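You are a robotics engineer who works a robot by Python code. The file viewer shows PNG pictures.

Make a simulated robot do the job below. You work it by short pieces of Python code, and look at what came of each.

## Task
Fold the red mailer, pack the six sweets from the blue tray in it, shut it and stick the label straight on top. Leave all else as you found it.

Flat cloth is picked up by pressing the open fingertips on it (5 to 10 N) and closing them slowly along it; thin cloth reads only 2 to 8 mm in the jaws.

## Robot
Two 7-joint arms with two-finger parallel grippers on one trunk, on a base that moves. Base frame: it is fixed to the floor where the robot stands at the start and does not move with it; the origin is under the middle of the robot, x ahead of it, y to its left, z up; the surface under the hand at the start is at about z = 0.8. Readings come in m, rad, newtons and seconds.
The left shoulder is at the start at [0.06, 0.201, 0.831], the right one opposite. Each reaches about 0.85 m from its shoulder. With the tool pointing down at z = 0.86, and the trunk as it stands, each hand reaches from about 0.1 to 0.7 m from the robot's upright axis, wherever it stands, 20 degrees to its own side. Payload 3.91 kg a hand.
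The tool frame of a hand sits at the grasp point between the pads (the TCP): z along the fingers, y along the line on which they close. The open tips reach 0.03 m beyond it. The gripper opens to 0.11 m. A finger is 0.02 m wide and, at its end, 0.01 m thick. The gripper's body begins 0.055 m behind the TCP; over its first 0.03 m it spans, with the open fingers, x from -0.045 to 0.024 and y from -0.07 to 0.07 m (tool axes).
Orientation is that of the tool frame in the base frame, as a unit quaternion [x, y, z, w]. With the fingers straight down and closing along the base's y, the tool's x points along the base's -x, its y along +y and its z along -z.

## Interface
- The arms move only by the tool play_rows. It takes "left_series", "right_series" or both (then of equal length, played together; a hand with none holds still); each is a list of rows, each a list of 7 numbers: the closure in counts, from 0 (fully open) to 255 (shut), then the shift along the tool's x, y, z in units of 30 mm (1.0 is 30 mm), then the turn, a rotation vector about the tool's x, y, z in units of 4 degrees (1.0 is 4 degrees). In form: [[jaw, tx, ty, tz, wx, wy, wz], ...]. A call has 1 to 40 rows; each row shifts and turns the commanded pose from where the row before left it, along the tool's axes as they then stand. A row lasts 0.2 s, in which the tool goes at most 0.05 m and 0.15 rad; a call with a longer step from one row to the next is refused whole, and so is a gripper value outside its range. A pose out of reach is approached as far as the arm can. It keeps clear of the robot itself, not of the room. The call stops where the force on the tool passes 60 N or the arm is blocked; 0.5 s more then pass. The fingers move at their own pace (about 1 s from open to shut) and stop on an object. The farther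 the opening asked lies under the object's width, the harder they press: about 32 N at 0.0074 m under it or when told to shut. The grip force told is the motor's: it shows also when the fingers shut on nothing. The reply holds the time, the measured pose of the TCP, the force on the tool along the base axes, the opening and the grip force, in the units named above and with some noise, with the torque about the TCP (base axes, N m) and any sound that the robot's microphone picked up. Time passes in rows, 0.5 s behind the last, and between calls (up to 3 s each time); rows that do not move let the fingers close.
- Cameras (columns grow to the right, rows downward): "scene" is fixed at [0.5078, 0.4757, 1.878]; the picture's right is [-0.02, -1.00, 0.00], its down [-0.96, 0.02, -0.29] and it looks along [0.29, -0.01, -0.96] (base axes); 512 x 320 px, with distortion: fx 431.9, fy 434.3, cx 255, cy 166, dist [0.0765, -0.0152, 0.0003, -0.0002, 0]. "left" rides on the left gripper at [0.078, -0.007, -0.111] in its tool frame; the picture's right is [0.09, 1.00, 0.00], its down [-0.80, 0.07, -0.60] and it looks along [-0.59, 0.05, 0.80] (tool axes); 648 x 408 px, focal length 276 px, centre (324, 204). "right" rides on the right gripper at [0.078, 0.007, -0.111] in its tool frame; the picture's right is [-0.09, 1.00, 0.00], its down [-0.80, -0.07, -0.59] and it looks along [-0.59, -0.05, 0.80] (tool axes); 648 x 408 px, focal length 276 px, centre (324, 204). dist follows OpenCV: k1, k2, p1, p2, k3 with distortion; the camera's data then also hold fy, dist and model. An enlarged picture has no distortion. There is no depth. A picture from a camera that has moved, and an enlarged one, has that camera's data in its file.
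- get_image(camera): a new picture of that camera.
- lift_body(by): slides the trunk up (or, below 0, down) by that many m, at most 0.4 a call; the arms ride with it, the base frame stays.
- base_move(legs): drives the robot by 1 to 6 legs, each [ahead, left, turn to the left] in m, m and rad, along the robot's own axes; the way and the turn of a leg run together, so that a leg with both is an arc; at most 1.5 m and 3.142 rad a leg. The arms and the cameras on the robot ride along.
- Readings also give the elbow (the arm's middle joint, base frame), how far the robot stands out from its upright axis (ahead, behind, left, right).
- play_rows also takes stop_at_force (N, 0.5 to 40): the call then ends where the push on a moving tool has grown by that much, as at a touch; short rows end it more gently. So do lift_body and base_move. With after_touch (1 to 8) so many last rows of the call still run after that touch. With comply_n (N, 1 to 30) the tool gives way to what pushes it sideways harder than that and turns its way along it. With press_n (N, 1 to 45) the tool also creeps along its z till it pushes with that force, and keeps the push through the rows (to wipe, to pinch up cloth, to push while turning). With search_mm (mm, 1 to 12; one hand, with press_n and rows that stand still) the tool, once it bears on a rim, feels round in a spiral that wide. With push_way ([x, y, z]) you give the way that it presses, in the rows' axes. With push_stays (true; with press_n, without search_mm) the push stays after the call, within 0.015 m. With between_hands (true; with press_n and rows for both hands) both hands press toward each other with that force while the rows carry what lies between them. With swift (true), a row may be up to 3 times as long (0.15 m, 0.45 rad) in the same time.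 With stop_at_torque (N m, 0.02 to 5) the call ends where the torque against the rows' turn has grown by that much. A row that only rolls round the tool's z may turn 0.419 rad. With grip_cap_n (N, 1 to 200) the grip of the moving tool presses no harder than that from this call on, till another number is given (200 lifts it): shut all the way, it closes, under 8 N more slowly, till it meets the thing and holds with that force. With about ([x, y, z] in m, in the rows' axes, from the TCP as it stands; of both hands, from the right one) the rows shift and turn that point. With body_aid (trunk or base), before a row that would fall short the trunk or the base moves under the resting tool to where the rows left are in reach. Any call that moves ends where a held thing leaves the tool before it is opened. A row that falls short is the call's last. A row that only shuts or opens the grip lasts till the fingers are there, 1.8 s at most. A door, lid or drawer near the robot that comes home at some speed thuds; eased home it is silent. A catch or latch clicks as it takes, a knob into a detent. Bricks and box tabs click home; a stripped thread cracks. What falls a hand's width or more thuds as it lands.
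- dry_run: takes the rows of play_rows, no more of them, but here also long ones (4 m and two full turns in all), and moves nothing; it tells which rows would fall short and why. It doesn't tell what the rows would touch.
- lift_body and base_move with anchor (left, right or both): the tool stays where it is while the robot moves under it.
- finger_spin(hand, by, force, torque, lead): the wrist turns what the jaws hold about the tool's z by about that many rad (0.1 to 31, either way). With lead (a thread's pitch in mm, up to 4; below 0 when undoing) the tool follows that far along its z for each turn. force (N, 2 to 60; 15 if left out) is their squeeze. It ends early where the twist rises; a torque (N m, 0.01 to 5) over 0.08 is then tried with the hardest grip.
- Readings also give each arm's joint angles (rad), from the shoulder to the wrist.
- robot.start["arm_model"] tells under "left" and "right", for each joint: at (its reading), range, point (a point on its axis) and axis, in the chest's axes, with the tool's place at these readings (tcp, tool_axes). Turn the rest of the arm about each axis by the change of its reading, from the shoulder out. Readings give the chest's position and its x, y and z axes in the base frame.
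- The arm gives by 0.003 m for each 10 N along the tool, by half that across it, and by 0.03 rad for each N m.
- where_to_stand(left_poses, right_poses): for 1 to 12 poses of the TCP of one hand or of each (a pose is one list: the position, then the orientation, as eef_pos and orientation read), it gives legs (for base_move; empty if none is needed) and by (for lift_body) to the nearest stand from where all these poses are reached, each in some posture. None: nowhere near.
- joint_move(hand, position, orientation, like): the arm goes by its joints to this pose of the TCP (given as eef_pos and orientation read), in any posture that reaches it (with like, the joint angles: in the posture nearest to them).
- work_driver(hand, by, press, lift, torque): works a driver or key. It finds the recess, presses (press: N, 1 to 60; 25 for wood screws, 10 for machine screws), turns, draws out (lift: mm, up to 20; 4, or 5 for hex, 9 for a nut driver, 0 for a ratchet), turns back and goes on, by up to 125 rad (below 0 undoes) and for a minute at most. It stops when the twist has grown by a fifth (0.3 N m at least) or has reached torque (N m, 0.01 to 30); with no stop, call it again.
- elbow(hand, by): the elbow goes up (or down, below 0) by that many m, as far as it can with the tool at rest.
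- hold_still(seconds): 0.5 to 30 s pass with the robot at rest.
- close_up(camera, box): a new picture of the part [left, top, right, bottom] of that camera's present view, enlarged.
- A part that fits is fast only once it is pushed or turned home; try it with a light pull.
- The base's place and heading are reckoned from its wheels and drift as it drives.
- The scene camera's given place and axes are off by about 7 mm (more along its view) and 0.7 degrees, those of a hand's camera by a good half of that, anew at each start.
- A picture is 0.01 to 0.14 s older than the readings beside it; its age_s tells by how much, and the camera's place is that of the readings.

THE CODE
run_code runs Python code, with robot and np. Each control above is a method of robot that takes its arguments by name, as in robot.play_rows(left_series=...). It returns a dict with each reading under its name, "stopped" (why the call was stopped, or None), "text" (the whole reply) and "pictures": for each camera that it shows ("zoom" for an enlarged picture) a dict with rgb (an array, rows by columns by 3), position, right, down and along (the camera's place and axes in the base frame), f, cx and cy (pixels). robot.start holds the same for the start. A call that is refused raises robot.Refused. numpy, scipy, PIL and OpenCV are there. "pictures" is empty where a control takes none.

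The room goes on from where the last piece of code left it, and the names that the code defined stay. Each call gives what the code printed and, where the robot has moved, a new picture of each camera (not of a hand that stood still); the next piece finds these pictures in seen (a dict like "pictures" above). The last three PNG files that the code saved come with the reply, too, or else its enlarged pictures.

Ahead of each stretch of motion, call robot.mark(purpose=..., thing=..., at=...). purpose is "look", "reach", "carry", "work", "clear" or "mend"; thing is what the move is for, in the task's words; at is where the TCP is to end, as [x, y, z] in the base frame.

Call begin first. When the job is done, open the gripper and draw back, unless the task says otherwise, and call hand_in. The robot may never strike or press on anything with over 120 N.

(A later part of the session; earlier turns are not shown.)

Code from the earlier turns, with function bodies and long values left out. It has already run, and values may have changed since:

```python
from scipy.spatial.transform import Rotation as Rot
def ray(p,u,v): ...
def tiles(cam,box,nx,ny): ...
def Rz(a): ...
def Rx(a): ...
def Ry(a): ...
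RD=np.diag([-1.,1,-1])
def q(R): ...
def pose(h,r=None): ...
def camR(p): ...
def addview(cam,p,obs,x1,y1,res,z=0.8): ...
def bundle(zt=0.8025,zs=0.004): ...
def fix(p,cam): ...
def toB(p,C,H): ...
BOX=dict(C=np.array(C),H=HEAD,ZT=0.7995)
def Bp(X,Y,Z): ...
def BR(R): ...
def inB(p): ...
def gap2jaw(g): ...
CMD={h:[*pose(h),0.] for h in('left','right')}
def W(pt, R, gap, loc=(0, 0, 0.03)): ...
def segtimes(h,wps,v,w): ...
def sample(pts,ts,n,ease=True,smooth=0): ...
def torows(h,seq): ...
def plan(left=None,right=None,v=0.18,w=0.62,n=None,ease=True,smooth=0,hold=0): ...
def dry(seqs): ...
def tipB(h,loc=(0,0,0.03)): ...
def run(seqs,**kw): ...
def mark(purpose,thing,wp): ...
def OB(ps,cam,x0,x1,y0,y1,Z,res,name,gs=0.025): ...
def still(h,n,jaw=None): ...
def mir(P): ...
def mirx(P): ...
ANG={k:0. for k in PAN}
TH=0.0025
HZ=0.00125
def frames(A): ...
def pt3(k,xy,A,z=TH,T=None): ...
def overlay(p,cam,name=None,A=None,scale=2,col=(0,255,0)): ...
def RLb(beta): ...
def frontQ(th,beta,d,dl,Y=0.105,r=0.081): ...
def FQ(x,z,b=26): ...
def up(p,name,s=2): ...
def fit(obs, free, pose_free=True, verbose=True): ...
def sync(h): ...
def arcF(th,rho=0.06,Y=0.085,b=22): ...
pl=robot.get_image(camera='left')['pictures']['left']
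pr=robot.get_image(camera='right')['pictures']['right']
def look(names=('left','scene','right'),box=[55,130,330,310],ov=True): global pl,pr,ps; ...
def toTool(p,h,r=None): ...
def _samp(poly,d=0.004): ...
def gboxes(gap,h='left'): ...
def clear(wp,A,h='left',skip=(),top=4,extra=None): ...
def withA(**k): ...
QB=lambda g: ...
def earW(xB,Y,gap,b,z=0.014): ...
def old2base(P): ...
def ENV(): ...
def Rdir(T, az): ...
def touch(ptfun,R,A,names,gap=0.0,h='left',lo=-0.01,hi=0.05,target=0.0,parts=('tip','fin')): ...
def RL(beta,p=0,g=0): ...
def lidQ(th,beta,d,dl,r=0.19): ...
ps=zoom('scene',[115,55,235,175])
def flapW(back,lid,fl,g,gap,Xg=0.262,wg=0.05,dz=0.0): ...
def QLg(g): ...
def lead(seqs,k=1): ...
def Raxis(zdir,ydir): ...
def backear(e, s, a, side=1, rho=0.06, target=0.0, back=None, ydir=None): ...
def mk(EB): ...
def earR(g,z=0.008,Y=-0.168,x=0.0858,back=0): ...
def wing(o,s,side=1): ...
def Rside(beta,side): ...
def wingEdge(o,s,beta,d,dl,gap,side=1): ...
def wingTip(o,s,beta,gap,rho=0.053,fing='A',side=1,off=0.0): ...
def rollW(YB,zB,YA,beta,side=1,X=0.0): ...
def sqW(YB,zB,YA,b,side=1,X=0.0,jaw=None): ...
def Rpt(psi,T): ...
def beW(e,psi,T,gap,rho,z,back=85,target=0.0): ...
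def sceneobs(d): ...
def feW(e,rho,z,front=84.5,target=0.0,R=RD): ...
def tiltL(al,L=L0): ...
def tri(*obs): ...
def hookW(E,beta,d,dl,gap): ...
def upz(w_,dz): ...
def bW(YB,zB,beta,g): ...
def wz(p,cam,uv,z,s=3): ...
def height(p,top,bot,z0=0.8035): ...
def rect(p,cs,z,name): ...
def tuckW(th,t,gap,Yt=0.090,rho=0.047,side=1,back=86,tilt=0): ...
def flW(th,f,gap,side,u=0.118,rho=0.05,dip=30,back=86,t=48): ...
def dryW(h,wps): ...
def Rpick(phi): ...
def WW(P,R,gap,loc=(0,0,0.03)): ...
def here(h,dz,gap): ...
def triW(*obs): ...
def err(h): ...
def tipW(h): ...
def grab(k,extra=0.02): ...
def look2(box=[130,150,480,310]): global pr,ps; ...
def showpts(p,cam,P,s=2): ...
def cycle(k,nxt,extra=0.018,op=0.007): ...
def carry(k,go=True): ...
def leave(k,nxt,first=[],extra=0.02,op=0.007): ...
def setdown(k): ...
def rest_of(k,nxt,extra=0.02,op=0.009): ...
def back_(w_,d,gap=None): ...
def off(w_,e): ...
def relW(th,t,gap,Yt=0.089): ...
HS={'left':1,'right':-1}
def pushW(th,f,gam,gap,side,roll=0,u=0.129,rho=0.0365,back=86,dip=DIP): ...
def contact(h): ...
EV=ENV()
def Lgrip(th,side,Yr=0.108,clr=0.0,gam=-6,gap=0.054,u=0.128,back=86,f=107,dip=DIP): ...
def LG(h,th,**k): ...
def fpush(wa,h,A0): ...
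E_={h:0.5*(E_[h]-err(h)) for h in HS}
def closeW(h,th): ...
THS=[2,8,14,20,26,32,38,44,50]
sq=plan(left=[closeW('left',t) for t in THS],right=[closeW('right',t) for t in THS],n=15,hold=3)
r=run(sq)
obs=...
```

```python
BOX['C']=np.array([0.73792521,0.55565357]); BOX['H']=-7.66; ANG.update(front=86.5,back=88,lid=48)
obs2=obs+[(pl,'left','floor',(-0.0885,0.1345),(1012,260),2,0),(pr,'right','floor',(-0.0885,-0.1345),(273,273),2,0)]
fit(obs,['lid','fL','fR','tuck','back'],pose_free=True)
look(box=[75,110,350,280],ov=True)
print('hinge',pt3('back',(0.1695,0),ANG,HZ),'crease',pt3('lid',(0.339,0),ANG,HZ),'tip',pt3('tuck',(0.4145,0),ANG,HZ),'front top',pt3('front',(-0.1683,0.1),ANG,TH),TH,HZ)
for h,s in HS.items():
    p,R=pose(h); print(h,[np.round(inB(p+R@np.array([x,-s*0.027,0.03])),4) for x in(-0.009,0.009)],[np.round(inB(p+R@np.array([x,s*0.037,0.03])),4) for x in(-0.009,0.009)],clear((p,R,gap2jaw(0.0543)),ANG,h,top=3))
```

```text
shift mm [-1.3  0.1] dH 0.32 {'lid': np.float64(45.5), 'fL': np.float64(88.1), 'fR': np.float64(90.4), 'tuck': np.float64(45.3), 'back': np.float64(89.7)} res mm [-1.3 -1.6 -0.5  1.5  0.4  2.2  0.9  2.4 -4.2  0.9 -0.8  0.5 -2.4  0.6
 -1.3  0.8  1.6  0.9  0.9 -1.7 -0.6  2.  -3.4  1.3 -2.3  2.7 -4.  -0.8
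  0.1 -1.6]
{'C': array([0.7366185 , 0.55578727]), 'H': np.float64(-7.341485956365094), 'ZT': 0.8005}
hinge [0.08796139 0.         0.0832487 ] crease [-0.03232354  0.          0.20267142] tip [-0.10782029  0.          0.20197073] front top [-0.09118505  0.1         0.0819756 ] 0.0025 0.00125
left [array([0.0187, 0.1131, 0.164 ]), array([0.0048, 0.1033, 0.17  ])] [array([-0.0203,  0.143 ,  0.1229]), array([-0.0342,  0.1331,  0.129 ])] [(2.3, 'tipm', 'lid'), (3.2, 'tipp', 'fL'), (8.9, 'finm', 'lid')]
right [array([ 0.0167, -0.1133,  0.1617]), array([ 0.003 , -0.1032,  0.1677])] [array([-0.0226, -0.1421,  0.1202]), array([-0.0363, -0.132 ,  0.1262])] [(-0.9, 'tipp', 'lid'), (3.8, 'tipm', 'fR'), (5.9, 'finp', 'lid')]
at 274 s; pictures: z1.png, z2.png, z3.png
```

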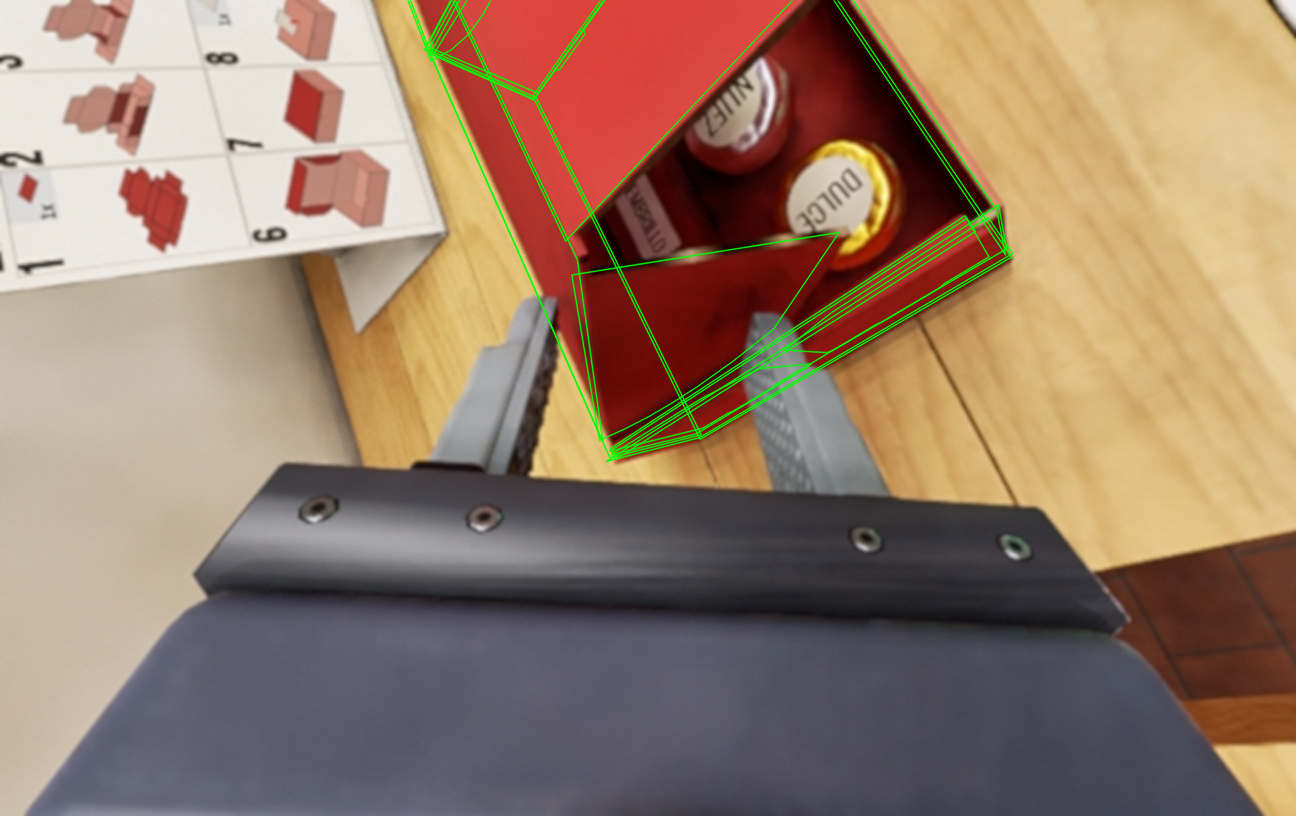

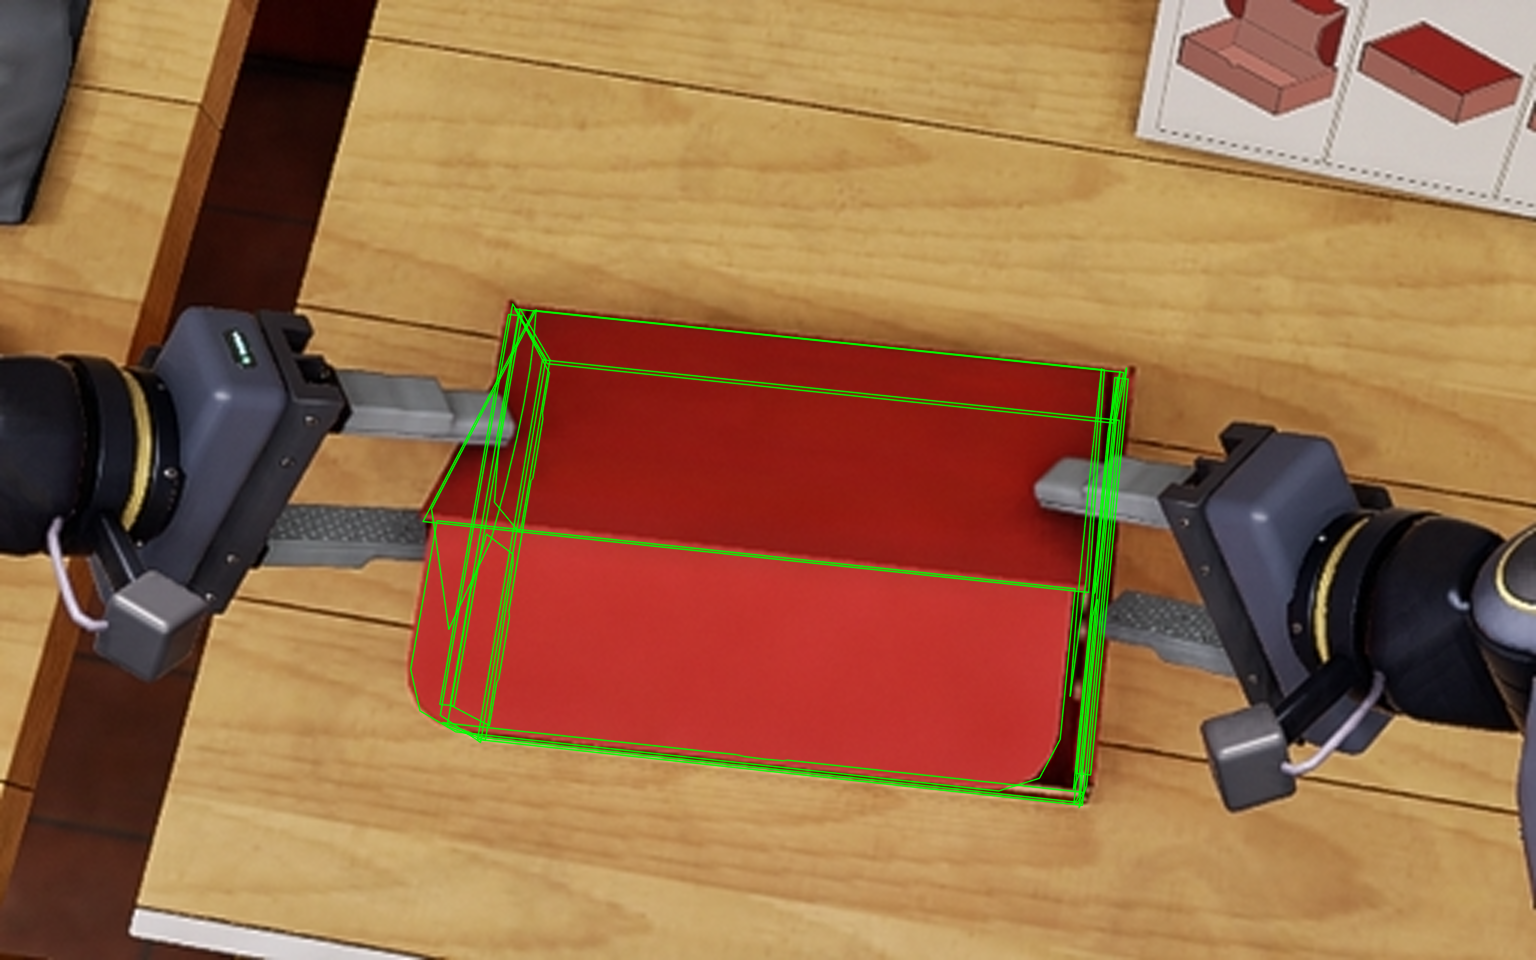

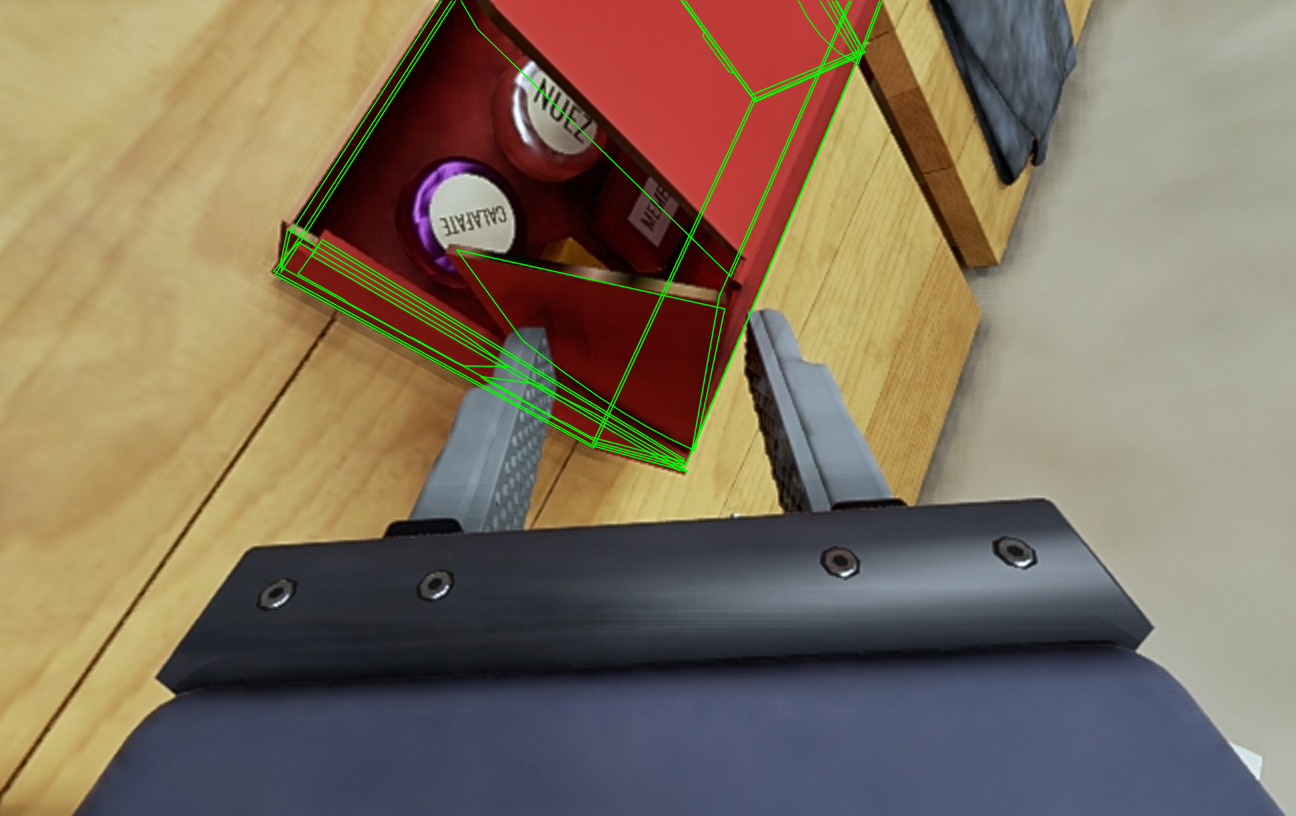

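```python
BK=ANG['back']
def Apt(psi,t): return withA(back=BK,lid=180-BK-psi,tuck=t,fL=88,fR=88)
RB=lambda h: Rz(-BOX['H'])@CMD[h][1]
RR0=RB('right'); RL0=RB('left'); print(np.round(RR0,2)); print(np.round(RL0,2))
E_={h:-err(h) for h in HS}; print(E_)
def support(R,pts,n):
    pts=np.array(pts); return pts[np.argmin((pts@R.T)@n)]
def pressR(psi,u,roll,Y=-0.104,gap=0.054,clr=-0.0005,pitch=0):
    A=Apt(psi,90); Rl=frames(A)['lid'][0]; n=-Rl[:,2]
    R=Ry(pitch)@Rx(roll)@RR0
    loc=np.array([0.009,gap/2,0.03]); sp=support(R,[(x,gap/2+y,0.03) for x in(-0.009,0.009) for y in (0,0.01)],n)
    P=pt3('lid',(0.1695+u,Y),A,-clr)+n*((R@(loc-sp))@n)
    return off(W(P,R,gap,loc),E_['right'])
def pushL(psi,t,rho,R,Y=-0.065,clr=0.0,gap=0.0005):
    A=Apt(psi,t); n=-frames(A)['tuck'][0][:,2]
    sp=support(R,[(x,y,0.03) for x in(-0.009,0.009) for y in (-0.01,0.01)],n); loc=np.array([-0.009,0,0.03])
    P=pt3('tuck',(0.339+rho,Y),A,-clr)+n*((R@(loc-sp))@n)
    return off(W(P,R,gap,loc),E_['left'])
RLp=Ry(-18)@Rx(-22)@RD; print(np.round(RLp,2),'turn from now',np.degrees(Rot.from_matrix(RLp@RL0.T).magnitude()))
for roll in (0,-16,16):
    for psi in (44.8,30,20,0):
        w_=off(pressR(psi,0.088,roll),-E_['right']); print(roll,psi,np.round(Rz(-BOX['H'])@w_[1][:,2],2),clear(w_,Apt(psi,95),'right',top=4,extra=EV))
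for psi,t in ((44.8,45),(40,70),(34,92),(30,103),(26.5,103)):
    w_=off(pushL(psi,t,0.055,RLp),-E_['left']); print(psi,t,np.round(inB(w_[0]+w_[1][:,2]*0.03),4),clear(w_,Apt(psi,t),'left',top=4,extra=EV),np.round(pt3('tuck',(0.4145,0),Apt(psi,t),0),4))
```

```text
[[-0.76  0.62  0.2 ]
 [ 0.55  0.45  0.7 ]
 [ 0.35  0.64 -0.69]]
[[-0.76 -0.62  0.19]
 [-0.54  0.46 -0.7 ]
 [ 0.35 -0.64 -0.69]]
{'left': array([0.00098877, 0.00014908, 0.0010773 ]), 'right': array([ 0.00129126, -0.00082938,  0.00426959])}
[[-0.95  0.12  0.29]
 [ 0.    0.93 -0.37]
 [-0.31 -0.36 -0.88]] turn from now 55.84709393309597
0 44.8 [ 0.2   0.7  -0.69] [(0.0, 'tipp', 'lid'), (2.9, 'tipm', 'fR'), (6.5, 'finp', 'lid'), (7.8, 'finp', 'fR')]
0 30 [ 0.2   0.7  -0.69] [(-0.1, 'tipp', 'lid'), (0.9, 'tipm', 'oR'), (0.9, 'tipm', 'sR'), (3.2, 'tipm', 'fR')]
0 20 [ 0.2   0.7  -0.69] [(-3.7, 'tipm', 'oR'), (-1.6, 'tipm', 'sR'), (-1.2, 'tipm', 'eFR'), (-0.1, 'tipm', 'iR')]
0 0 [ 0.2   0.7  -0.69] [(-2.9, 'tipm', 'oR'), (-2.0, 'tipm', 'eFR'), (0.7, 'tipp', 'lid'), (0.8, 'tipm', 'iR')]
-16 44.8 [ 0.2   0.49 -0.85] [(-0.0, 'tipp', 'lid'), (9.1, 'finp', 'lid'), (9.9, 'tipp', 'fR'), (11.3, 'tipm', 'fR')]
-16 30 [ 0.2   0.49 -0.85] [(-0.0, 'tipp', 'lid'), (7.8, 'tipp', 'fR'), (11.4, 'tipm', 'fR'), (13.1, 'finp', 'lid')]
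-16 20 [ 0.2   0.49 -0.85] [(-0.0, 'tipp', 'lid'), (3.7, 'tipm', 'oR'), (3.7, 'tipm', 'sR'), (6.5, 'tipp', 'fR')]
-16 0 [ 0.2   0.49 -0.85] [(0.0, 'tipp', 'lid'), (2.4, 'tipm', 'oR'), (4.9, 'tipm', 'eFR'), (5.8, 'tipp', 'fR')]
16 44.8 [ 0.2   0.86 -0.47] [(-4.7, 'tipm', 'fR'), (0.0, 'tipp', 'lid'), (3.4, 'finp', 'fR'), (3.4, 'finp', 'lid')]
16 30 [ 0.2   0.86 -0.47] [(-6.2, 'tipm', 'oR'), (-6.2, 'tipm', 'sR'), (-6.1, 'tipm', 'iR'), (-4.4, 'tipm', 'fR')]
16 20 [ 0.2   0.86 -0.47] [(-5.8, 'tipm', 'eFR'), (-5.2, 'tipm', 'fR'), (-5.1, 'tipm', 'iR'), (-5.1, 'tipm', 'oR')]
16 0 [ 0.2   0.86 -0.47] [(-5.7, 'tipm', 'oR'), (-5.2, 'tipm', 'iR'), (-5.1, 'tipm', 'eFR'), (-4.2, 'tipm', 'fR')]
44.8 45 [-0.0959 -0.065   0.21  ] [(0.9, 'tipp', 'tuck'), (3.7, 'tipm', 'tuck'), (16.8, 'finp', 'tuck'), (22.9, 'finm', 'tuck')] [-0.1078  0.      0.2037]
40 70 [-0.1005 -0.065   0.1662] [(0.7, 'tipp', 'tuck'), (3.9, 'tipm', 'tuck'), (17.2, 'finp', 'tuck'), (23.2, 'finm', 'tuck')] [-0.1079  0.      0.1555]
34 92 [-0.0938 -0.065   0.1308] [(0.8, 'tipp', 'tuck'), (3.1, 'tipm', 'tuck'), (12.2, 'finp', 'tuck'), (17.0, 'finm', 'tuck')] [-0.0936  0.      0.1147]
30 103 [-0.0867 -0.065   0.1136] [(1.0, 'tipp', 'tuck'), (2.4, 'tipm', 'tuck'), (8.5, 'finp', 'tuck'), (11.9, 'finm', 'tuck')] [-0.0821  0.      0.0962]
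26.5 103 [-0.0882 -0.065   0.1034] [(1.0, 'tipp', 'tuck'), (2.3, 'tipm', 'tuck'), (7.4, 'finp', 'tuck'), (10.6, 'finm', 'tuck')] [-0.0826  0.      0.0858]
at 274 s; pictures: none, as the robot has not moved
```

```python
from scipy.spatial.transform import Slerp
def mixR(Ra,Rb,f): return Slerp([0,1],Rot.from_matrix([Ra,Rb]))(f).as_matrix()
UP=0.088; ROLL=-16; YP=-0.110
L1=[off(W((-0.006,0.134,0.195),RL0,0.054),E_['left']),off(W((-0.022,0.122,0.240),mixR(RL0,RLp,0.3),0.03),E_['left']),
    off(W((-0.055,0.045,0.250),mixR(RL0,RLp,0.65),0.0005),E_['left']),off(W((-0.088,-0.048,0.236),mixR(RL0,RLp,0.97),0.0005),E_['left']),pushL(44.8,45,0.055,RLp,clr=0.004)]
R1=[pressR(44.8,0.118-(0.118-UP)*f,ROLL*f,Y=-0.104+(YP+0.104)*f) for f in (0.33,0.66,1)]
print('right start offset mm',np.round((pressR(44.8,0.118,0)[0]-CMD['right'][0])*1000,1))
s1=plan(left=L1,right=R1,v=0.17,w=0.6,ease=True)
FOLD=[(43.5,54),(42,63),(40.3,71),(38.5,79),(36.5,86),(34.5,92),(32.3,98),(30,103)]
sv={h:list(CMD[h]) for h in HS}
for h in HS: CMD[h]=list(s1[h][-1])
s2=plan(left=[pushL(p_,t_,0.055,RLp) for p_,t_ in FOLD],right=[pressR(p_,UP,ROLL,Y=YP) for p_,t_ in FOLD],n=9)
for h in HS: CMD[h]=sv[h]
sq={h:s1[h]+s2[h] for h in HS}
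for i,w_ in enumerate(s1['left']):
    wa=off(w_,-E_['left']); print(i,np.round(inB(wa[0]+wa[1][:,2]*0.03),3),round(w_[2]),clear(wa,ANG,'left',top=2,extra=EV),clear(off(s1['right'][i],-E_['right']),ANG,'right',top=1))
def handgap(wl,wr):
    out=[]
    def ptsof(w_,h):
        P=[]
        for n,(c,hs) in gboxes(0.11*(1-w_[2]/255),h).items():
            g=np.array(np.meshgrid(*[np.linspace(-1,1,5)]*3)).reshape(3,-1).T
            P.append((np.array(c)+g*np.array(hs))@w_[1].T+w_[0])
        return np.vstack(P)
    from scipy.spatial import cKDTree
    return cKDTree(ptsof(wl,'left')).query(ptsof(wr,'right'))[0].min()
print('hand gaps',[round(handgap(a,b),3) for a,b in zip(sq['left'],sq['right'])])
dry(sq)
full={'left':sq['left']+[pushL(26.5,103,0.055,RLp)]*3,'right':sq['right']+[pressR(p_,UP,ROLL,Y=YP) for p_ in (20,10,-1)]}
dry(full)
```

```text
right start offset mm [ 1.8 -1.1 -0.6]
0 [-0.005  0.125  0.165] 130 [(7.6, 'tipp', 'fL'), (12.9, 'tipm', 'lid')] [(0.3, 'tipp', 'lid')]
1 [-0.006  0.134  0.196] 131 [(16.6, 'tipp', 'fL'), (21.0, 'tipp', 'lid')] [(0.3, 'tipp', 'lid')]
2 [-0.013  0.129  0.214] 153 [(12.2, 'tipp', 'lid'), (13.5, 'tipp', 'fL')] [(0.1, 'tipp', 'lid')]
3 [-0.019  0.124  0.231] 175 [(18.7, 'tipp', 'lid'), (21.5, 'tipp', 'tuck')] [(-0.1, 'tipp', 'lid')]
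4 [-0.028  0.109  0.242] 197 [(23.7, 'tipp', 'lid'), (24.7, 'tipp', 'tuck')] [(0.2, 'tipp', 'lid')]
5 [-0.039  0.083  0.245] 220 [(30.8, 'tipp', 'tuck'), (30.9, 'tipp', 'lid')] [(-0.1, 'tipp', 'lid')]
6 [-0.05   0.057  0.248] 244 [(37.3, 'tipp', 'tuck'), (40.0, 'tipp', 'lid')] [(-0.3, 'tipp', 'lid')]
7 [-0.061  0.029  0.247] 254 [(37.5, 'tipp', 'tuck'), (42.8, 'tipm', 'tuck')] [(0.8, 'tipp', 'lid')]
8 [-0.071 -0.001  0.243] 254 [(33.0, 'tipp', 'tuck'), (37.8, 'tipm', 'tuck')] [(0.8, 'tipp', 'lid')]
9 [-0.082 -0.03   0.239] 254 [(28.7, 'tipp', 'tuck'), (33.0, 'tipm', 'tuck')] [(0.4, 'tipp', 'lid')]
10 [-0.091 -0.055  0.226] 254 [(16.7, 'tipp', 'tuck'), (20.5, 'tipm', 'tuck')] [(0.2, 'tipp', 'lid')]
11 [-0.096 -0.065  0.214] 254 [(4.6, 'tipp', 'tuck'), (8.1, 'tipm', 'tuck')] [(-0.0, 'tipp', 'lid')]
hand gaps [np.float64(0.204), np.float64(0.218), np.float64(0.219), np.float64(0.223), np.float64(0.216), np.float64(0.2), np.float64(0.18), np.float64(0.151), np.float64(0.12), np.float64(0.089), np.float64(0.064), np.float64(0.051), np.float64(0.049), np.float64(0.046), np.float64(0.042), np.float64(0.038), np.float64(0.036), np.float64(0.037), np.float64(0.04), np.float64(0.042), np.float64(0.044)]
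dry(21 rows): every row is in reach
dry(24 rows): every row is in reach
at 274 s; pictures: scene
```

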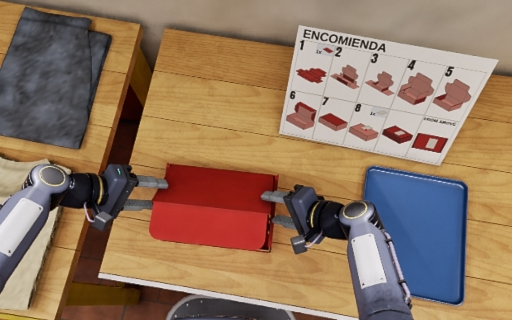

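```python
YL=-0.06
L1[-1]=pushL(44.8,45,0.055,RLp,clr=0.004,Y=YL); L1[-2]=off(W((-0.088,-0.043,0.236),mixR(RL0,RLp,0.97),0.0005),E_['left'])
s1=plan(left=L1,right=R1,v=0.17,w=0.6,ease=True)
mark('reach','red mailer tuck flap',L1[-1])
r=run(s1)
look(box=[75,110,350,280],ov=True)
```

```text
t 277.4 stopped: None
  left eef_pos=[0.6263, 0.5224, 1.0371] orientation=[0.096, 0.966, -0.196, 0.141] contact_force=[0.6, -0.8, 0.4] wrist_torque=[-0.04, 0.02, 0.02] finger_gap=0.0 grip_force=25.1
  right eef_pos=[0.7295, 0.408, 0.9579] orientation=[0.404, 0.873, 0.273, 0.03] contact_force=[0.9, -0.8, 2.5] wrist_torque=[0.06, -0.1, -0.03] finger_gap=0.0546 grip_force=1.0
  | left joints allow a turn about the tool's z of: [3.84, -2.094]
  | right joints allow a turn about the tool's z of: [3.142, -3.665]
   left tipB [-0.0966 -0.0584  0.2101] meas-cmd mm [-1.4  1.5 -5. ] deg [ 0.3 -0.1 -0.4] F_B [ 0.7 -0.7  0.4] q [-0.429, 0.099, 0.424, 2.03, -0.269, 0.815, 0.827]
   right tipB [ 0.0182 -0.133   0.1319] meas-cmd mm [ 0.3 -0.2 -3.3] deg [-0.2 -0.9 -0.2] F_B [ 1.  -0.7  2.5] q [-1.052, 0.361, -1.155, 2.011, 0.681, 0.836, 0.297]
at 277 s; pictures: scene, right, left, z1.png, z2.png, z3.png
```

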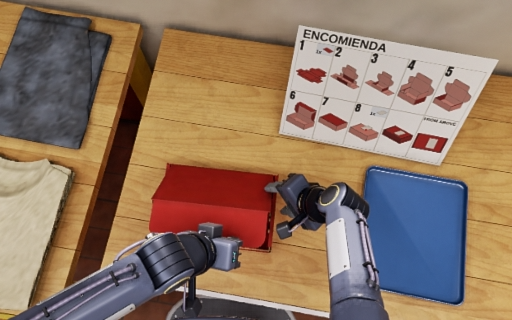

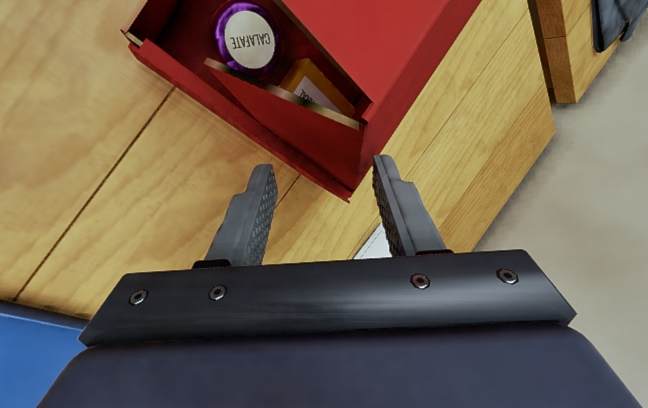

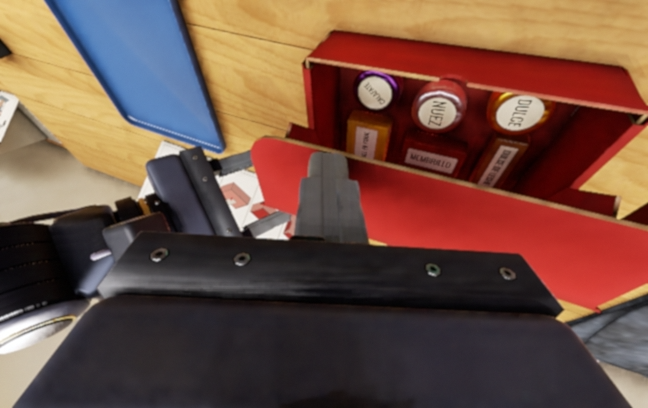

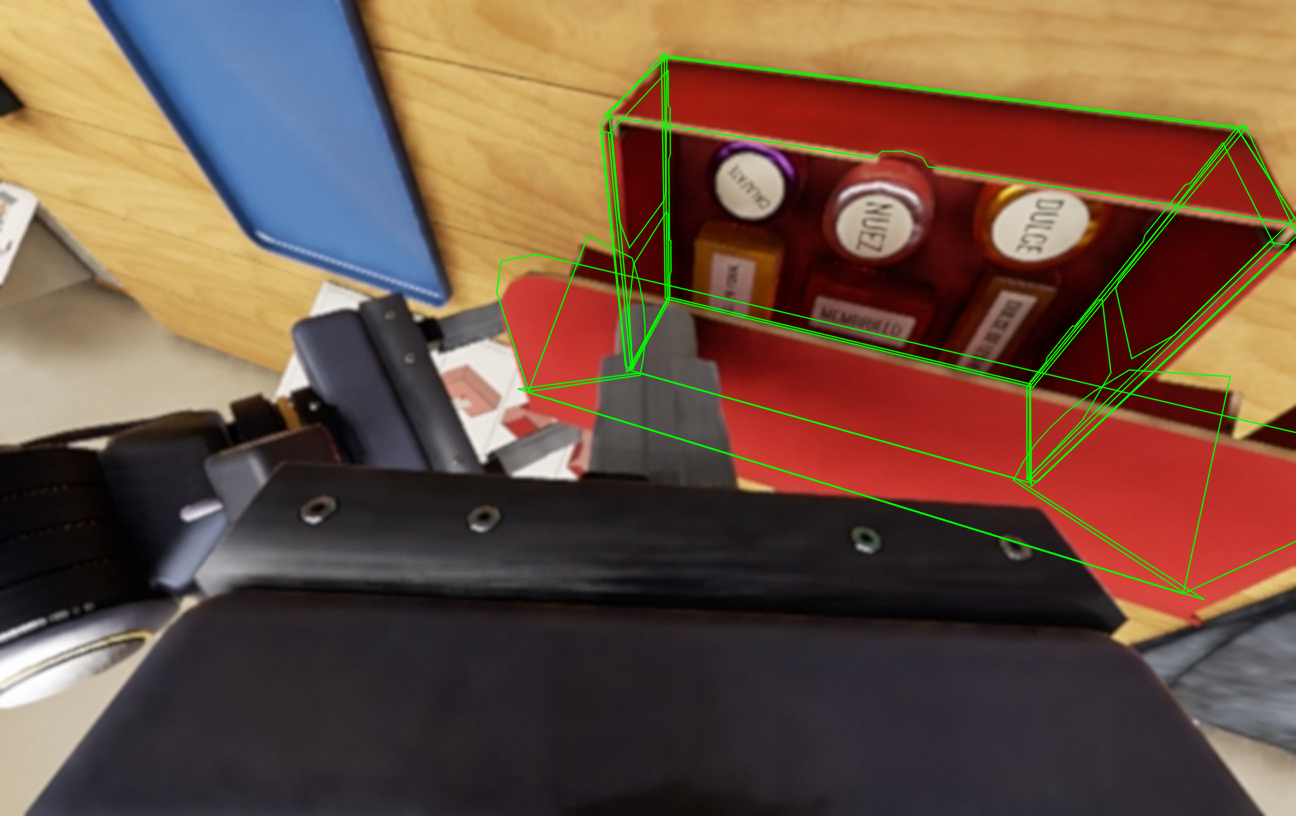

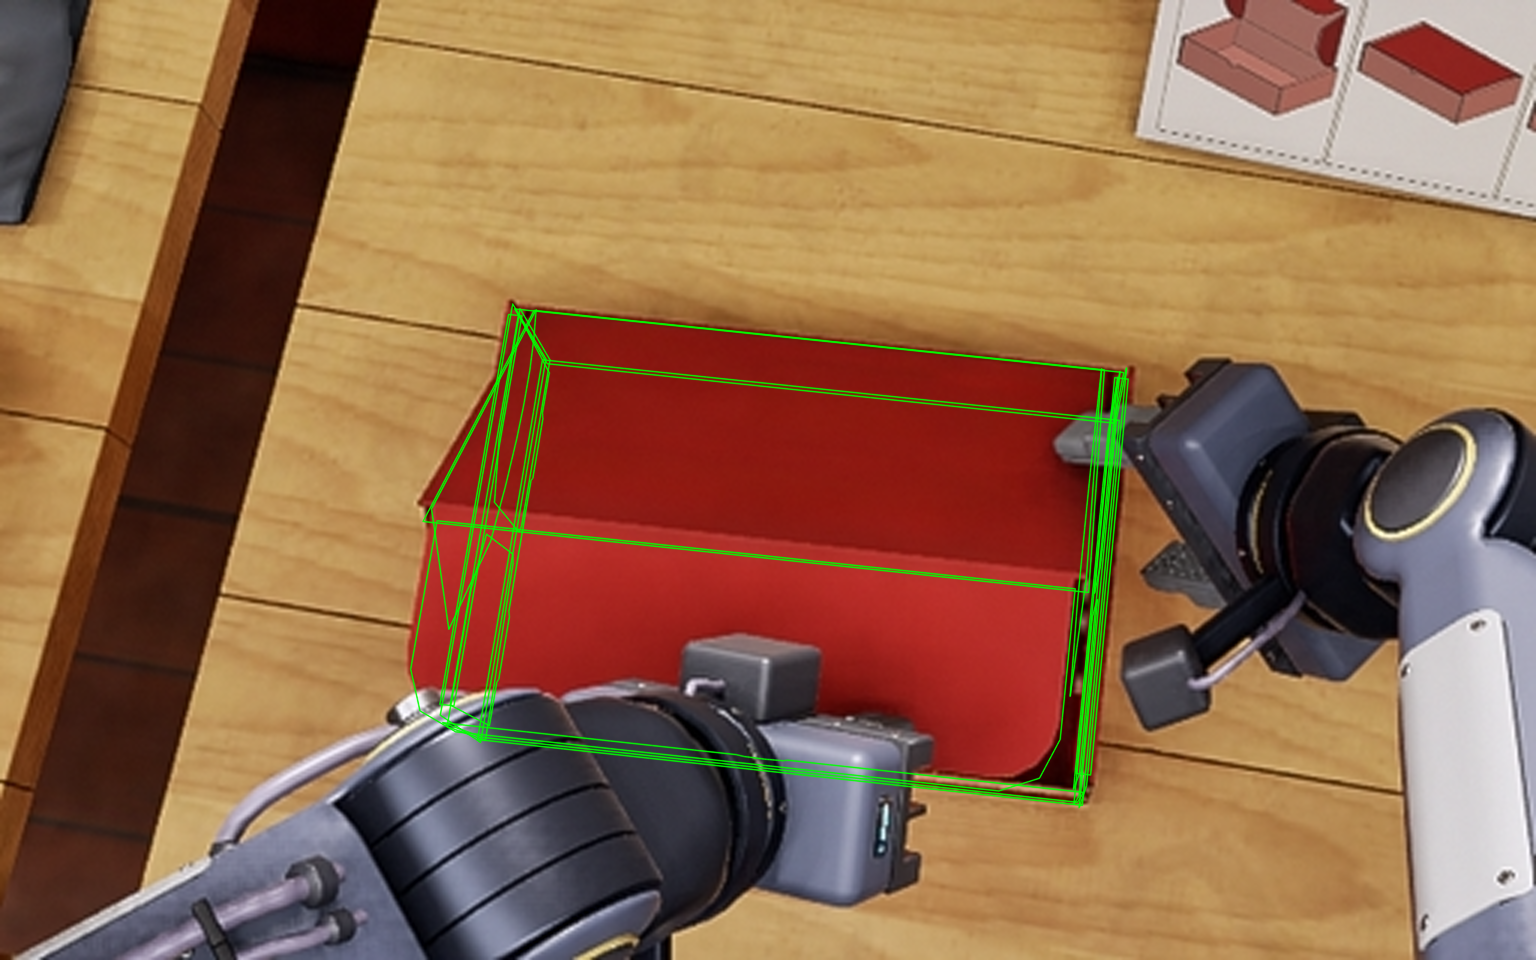

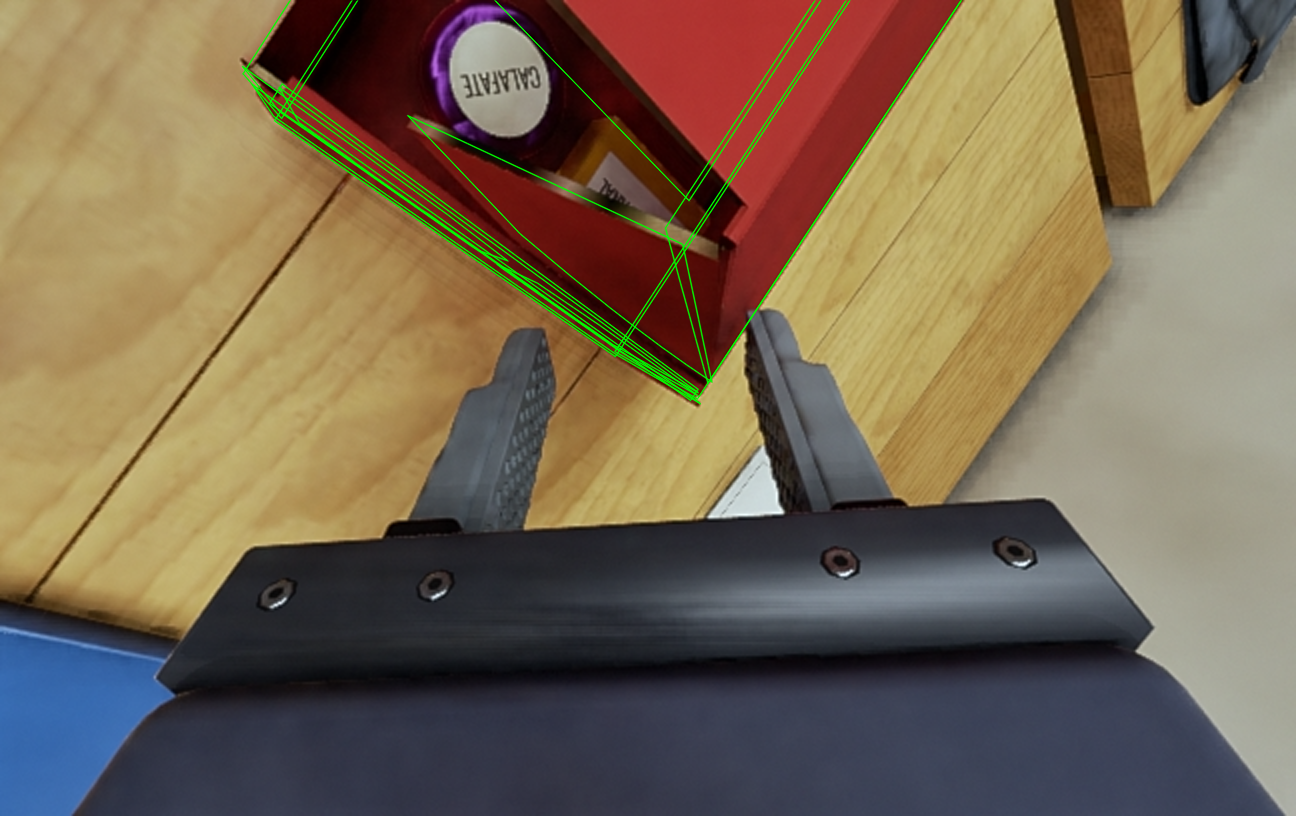

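```python
obs=sceneobs(dict(fwR=(1086,799),lidL=(418,501),lidR=(1087,570),bwL=(512,303),bwR=(1133,370)))
obs+=[(pl,'left','front',(-0.1683,-0.1313),(611,118),2,HZ),(pl,'left','front',(-0.1683,0.1313),(1290,226),2,HZ),
      (pl,'left','floor',(-0.0885,-0.1345),(663,60),2,0),(pl,'left','floor',(-0.0885,0.1345),(1248,132),2,0),
      (pl,'left','lid',(0.339,0.123),(1200,622),2,0),(pl,'left','fR',(0.307,-0.195),(582,246),2,HZ),(pl,'left','fL',(0.307,0.195),(1238,392),2,HZ),
      (pl,'left','tuck',(0.4145,-0.098),(553,277),2,0),
      (pr,'right','lid',(0.339,-0.123),(735,243),2,0),(pr,'right','fR',(0.307,-0.195),(410,122),2,HZ),(pr,'right','front',(-0.1683,-0.1313),(240,60),2,0)]
fit(obs,['lid','fL','fR','tuck','back'],pose_free=False)
look(box=[75,110,350,280],ov=True)
print('psi',180-ANG['back']-ANG['lid'],'crease',pt3('lid',(0.339,0),ANG,HZ),'tip',pt3('tuck',(0.4145,0),ANG,0))
for h in HS:
    p,R=pose(h); print(h,clear((p,R,CMD[h][2]),ANG,h,top=3))
p,R=pose('left'); Rt,tt=frames(ANG)['tuck']
print([np.round(Rt.T@(inB(p+R@np.array([x,y,0.03]))-tt)-[0.339,0,0],4) for x in (-0.009,0.009) for y in(-0.01,0.01)])
```

```text
shift mm [0. 0.] dH -0.0 {'lid': np.float64(43.9), 'fL': np.float64(86.8), 'fR': np.float64(90.5), 'tuck': np.float64(53.8), 'back': np.float64(89.1)} res mm [-1.3 -1.6  1.6  1.1  1.1  1.9  1.1  1.6 -4.1  0.1 -3.5 -2.6  4.1 -1.5
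 -1.2 -5.   0.6 -4.  -3.2  1.  -0.5  0.4 -0.3  1.2 -3.7 -3.3 -1.3  2.9
  2.1  0.9 -2.1  1.3]
{'C': array([0.73662044, 0.55578824]), 'H': np.float64(-7.342996067071765), 'ZT': 0.8005}
psi 46.97262875152502 crease [-0.02694091  0.          0.20715018] tip [-0.10205532  0.          0.19942759]
left [(4.7, 'tipp', 'tuck'), (8.6, 'tipm', 'tuck'), (22.8, 'finp', 'tuck')]
right [(-1.7, 'tipp', 'lid'), (4.9, 'tipp', 'fR'), (6.3, 'finp', 'lid')]
[array([ 0.0608, -0.0677, -0.0153]), array([ 0.0592, -0.0492, -0.0081]), array([ 0.0785, -0.0676, -0.0118]), array([ 0.0769, -0.049 , -0.0046])]
at 277 s; pictures: z1.png, z2.png, z3.png
```

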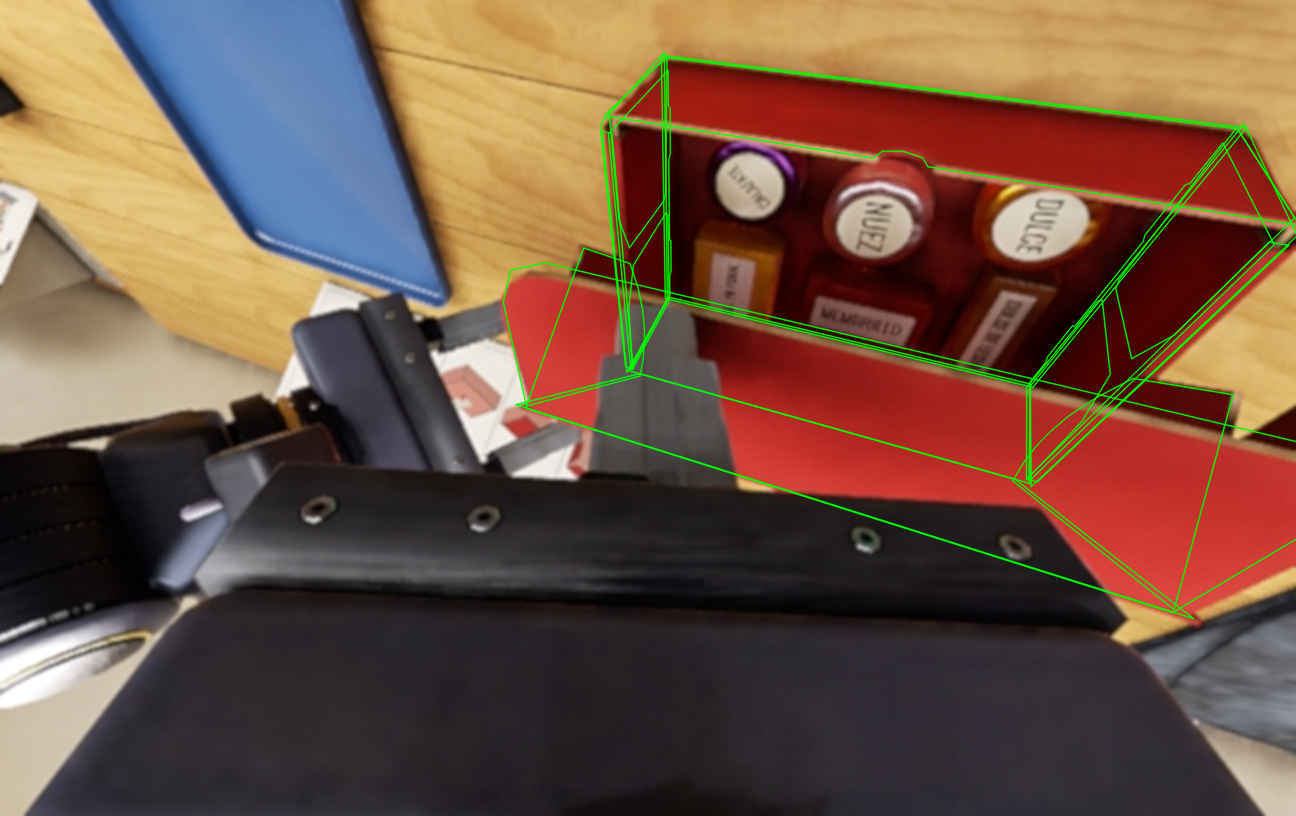

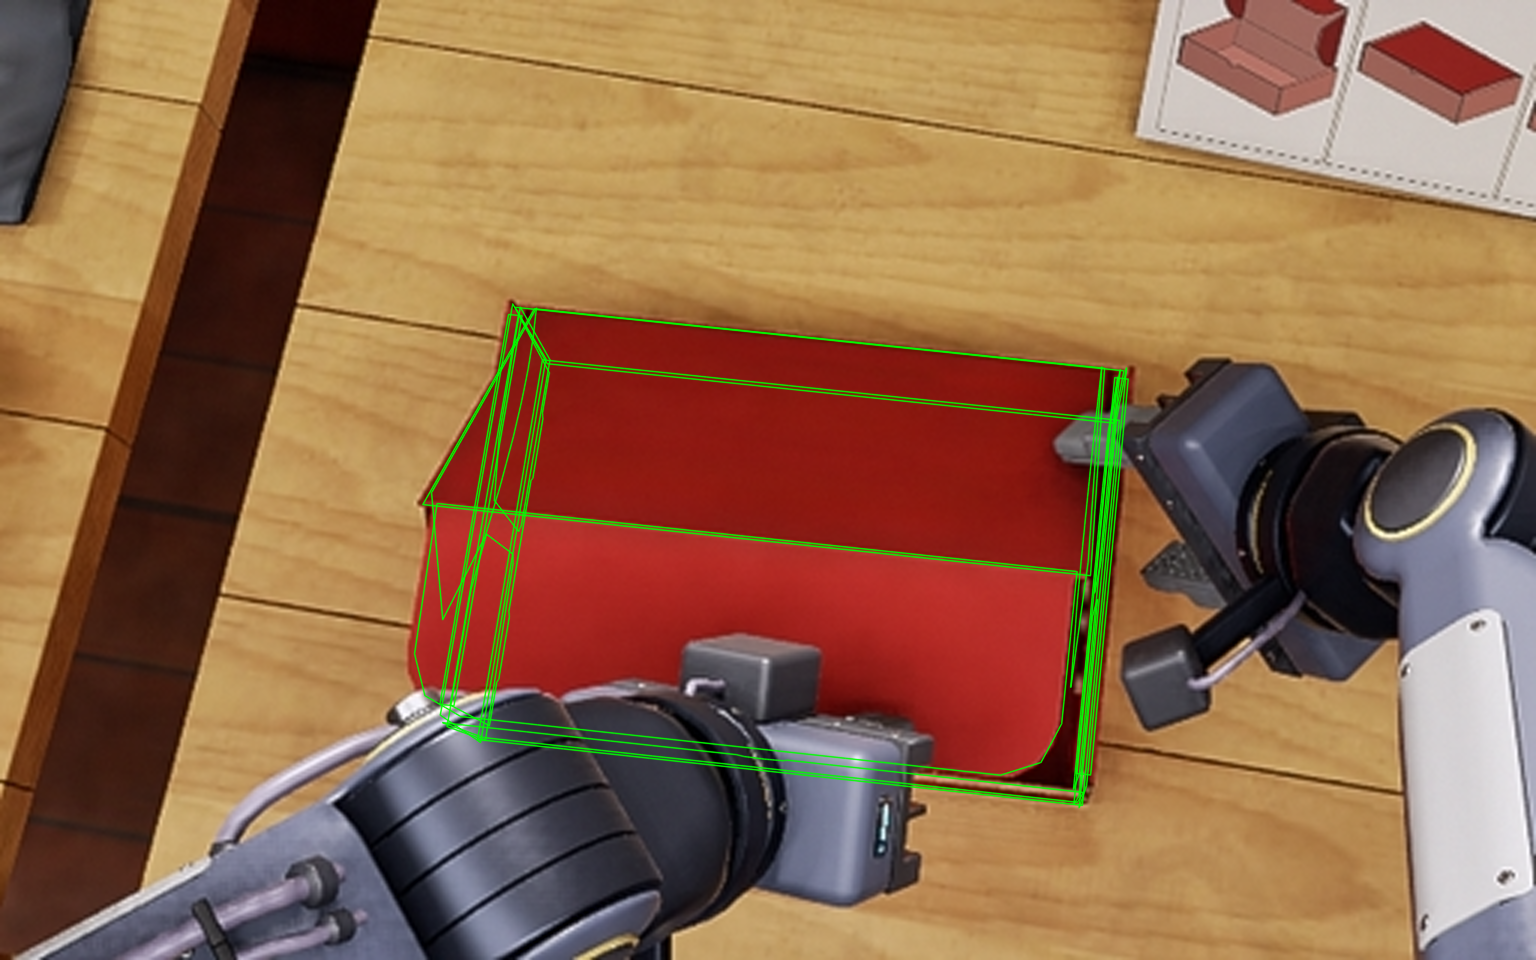

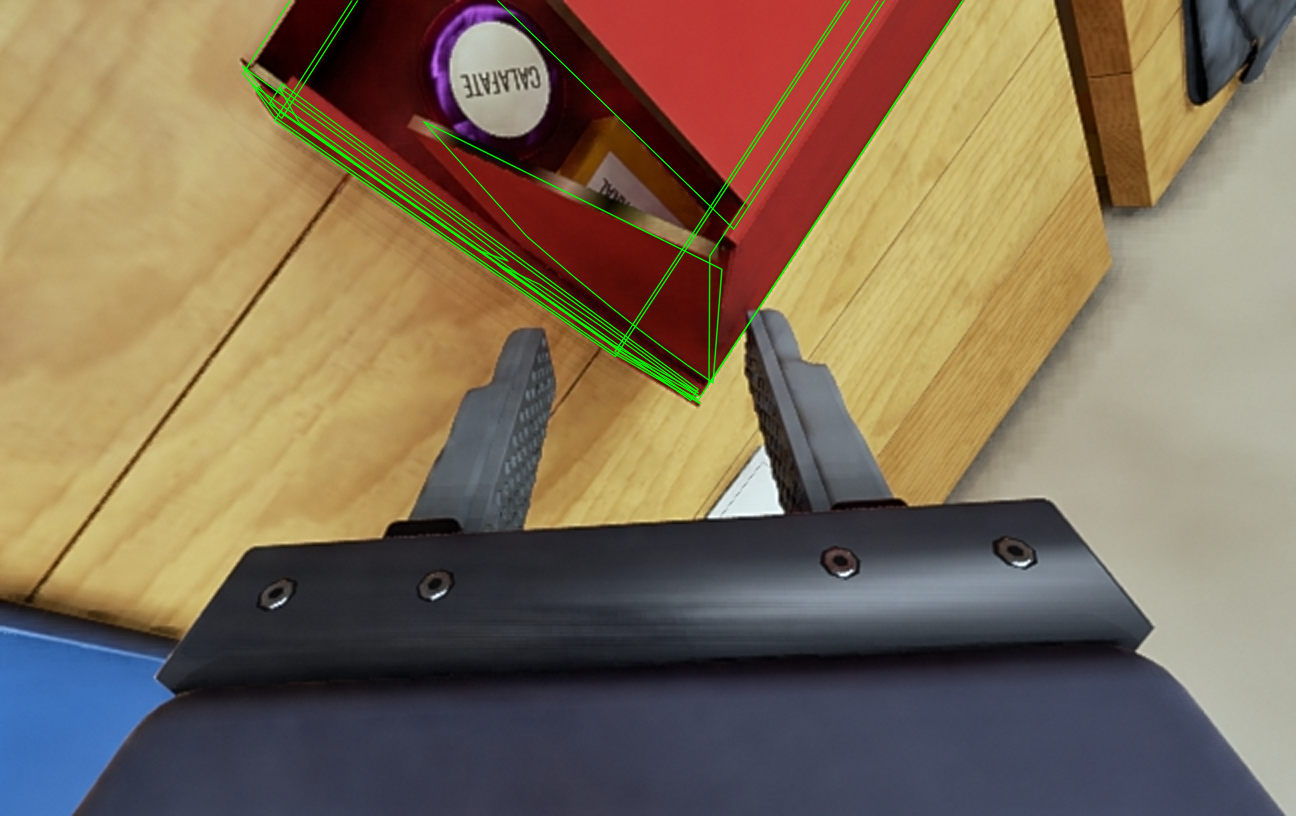

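```python
E_={h:-err(h) for h in HS}; BK=89.3
FOLD=[(45.5,56),(43.5,64),(41.3,72),(39,80),(36.8,87),(34.5,93),(32.3,98.5),(30,103)]
PRS=lambda p_: pressR(p_,UP,ROLL,Y=YP,clr=-0.002)
PSH=lambda p_,t_,rho=0.054: pushL(p_,t_,rho,RLp,Y=YL,clr=-0.001)
print('right offset at start mm',np.round((PRS(47)[0]-CMD['right'][0])*1000,1))
s2=plan(left=[PSH(*x) for x in FOLD],right=[PRS(x[0]) for x in FOLD],n=11,hold=2)
mark('work','red mailer tuck flap',PSH(*FOLD[-1]))
r=run(s2)
print(r.get('left_mean force'),r.get('right_mean force'))
look(box=[75,110,350,280],ov=False)
```

```text
right offset at start mm [0.3 0.8 0.3]
t 280.2 stopped: None
  left eef_pos=[0.6369, 0.5183, 0.9423] orientation=[0.097, 0.966, -0.195, 0.14] contact_force=[-3.1, -0.1, 1.6] wrist_torque=[-0.03, 0.06, -0.04] finger_gap=0.0 grip_force=24.7
  right eef_pos=[0.7143, 0.4113, 0.938] orientation=[0.404, 0.873, 0.272, 0.029] contact_force=[0.3, -0.5, 0.9] wrist_torque=[0.02, -0.03, -0.05] finger_gap=0.0541 grip_force=0.7
  | left_mean force: [-3.39, -0.24, 2.16]
  | right_mean force: [0.83, -0.04, 1.09]
  | left joints allow a turn about the tool's z of: [4.538, -3.316]
  | right joints allow a turn about the tool's z of: [3.142, -3.665]
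   left tipB [-0.0856 -0.061   0.1153] meas-cmd mm [-2.1  0.4 -3.9] deg [ 0.4 -0.  -0.5] F_B [-3.1 -0.5  1.6] q [-0.438, 0.278, 0.325, 2.197, -0.475, 0.487, 0.955]
   right tipB [ 0.0026 -0.1317  0.112 ] meas-cmd mm [ 0.7  0.2 -3. ] deg [-0.2 -0.7 -0.1] F_B [ 0.4 -0.5  0.9] q [-1.031, 0.353, -1.124, 2.093, 0.716, 0.763, 0.239]
[-3.39, -0.24, 2.16] [0.83, -0.04, 1.09]
at 280 s; pictures: scene, right, left, z1.png, z2.png, z3.png
```

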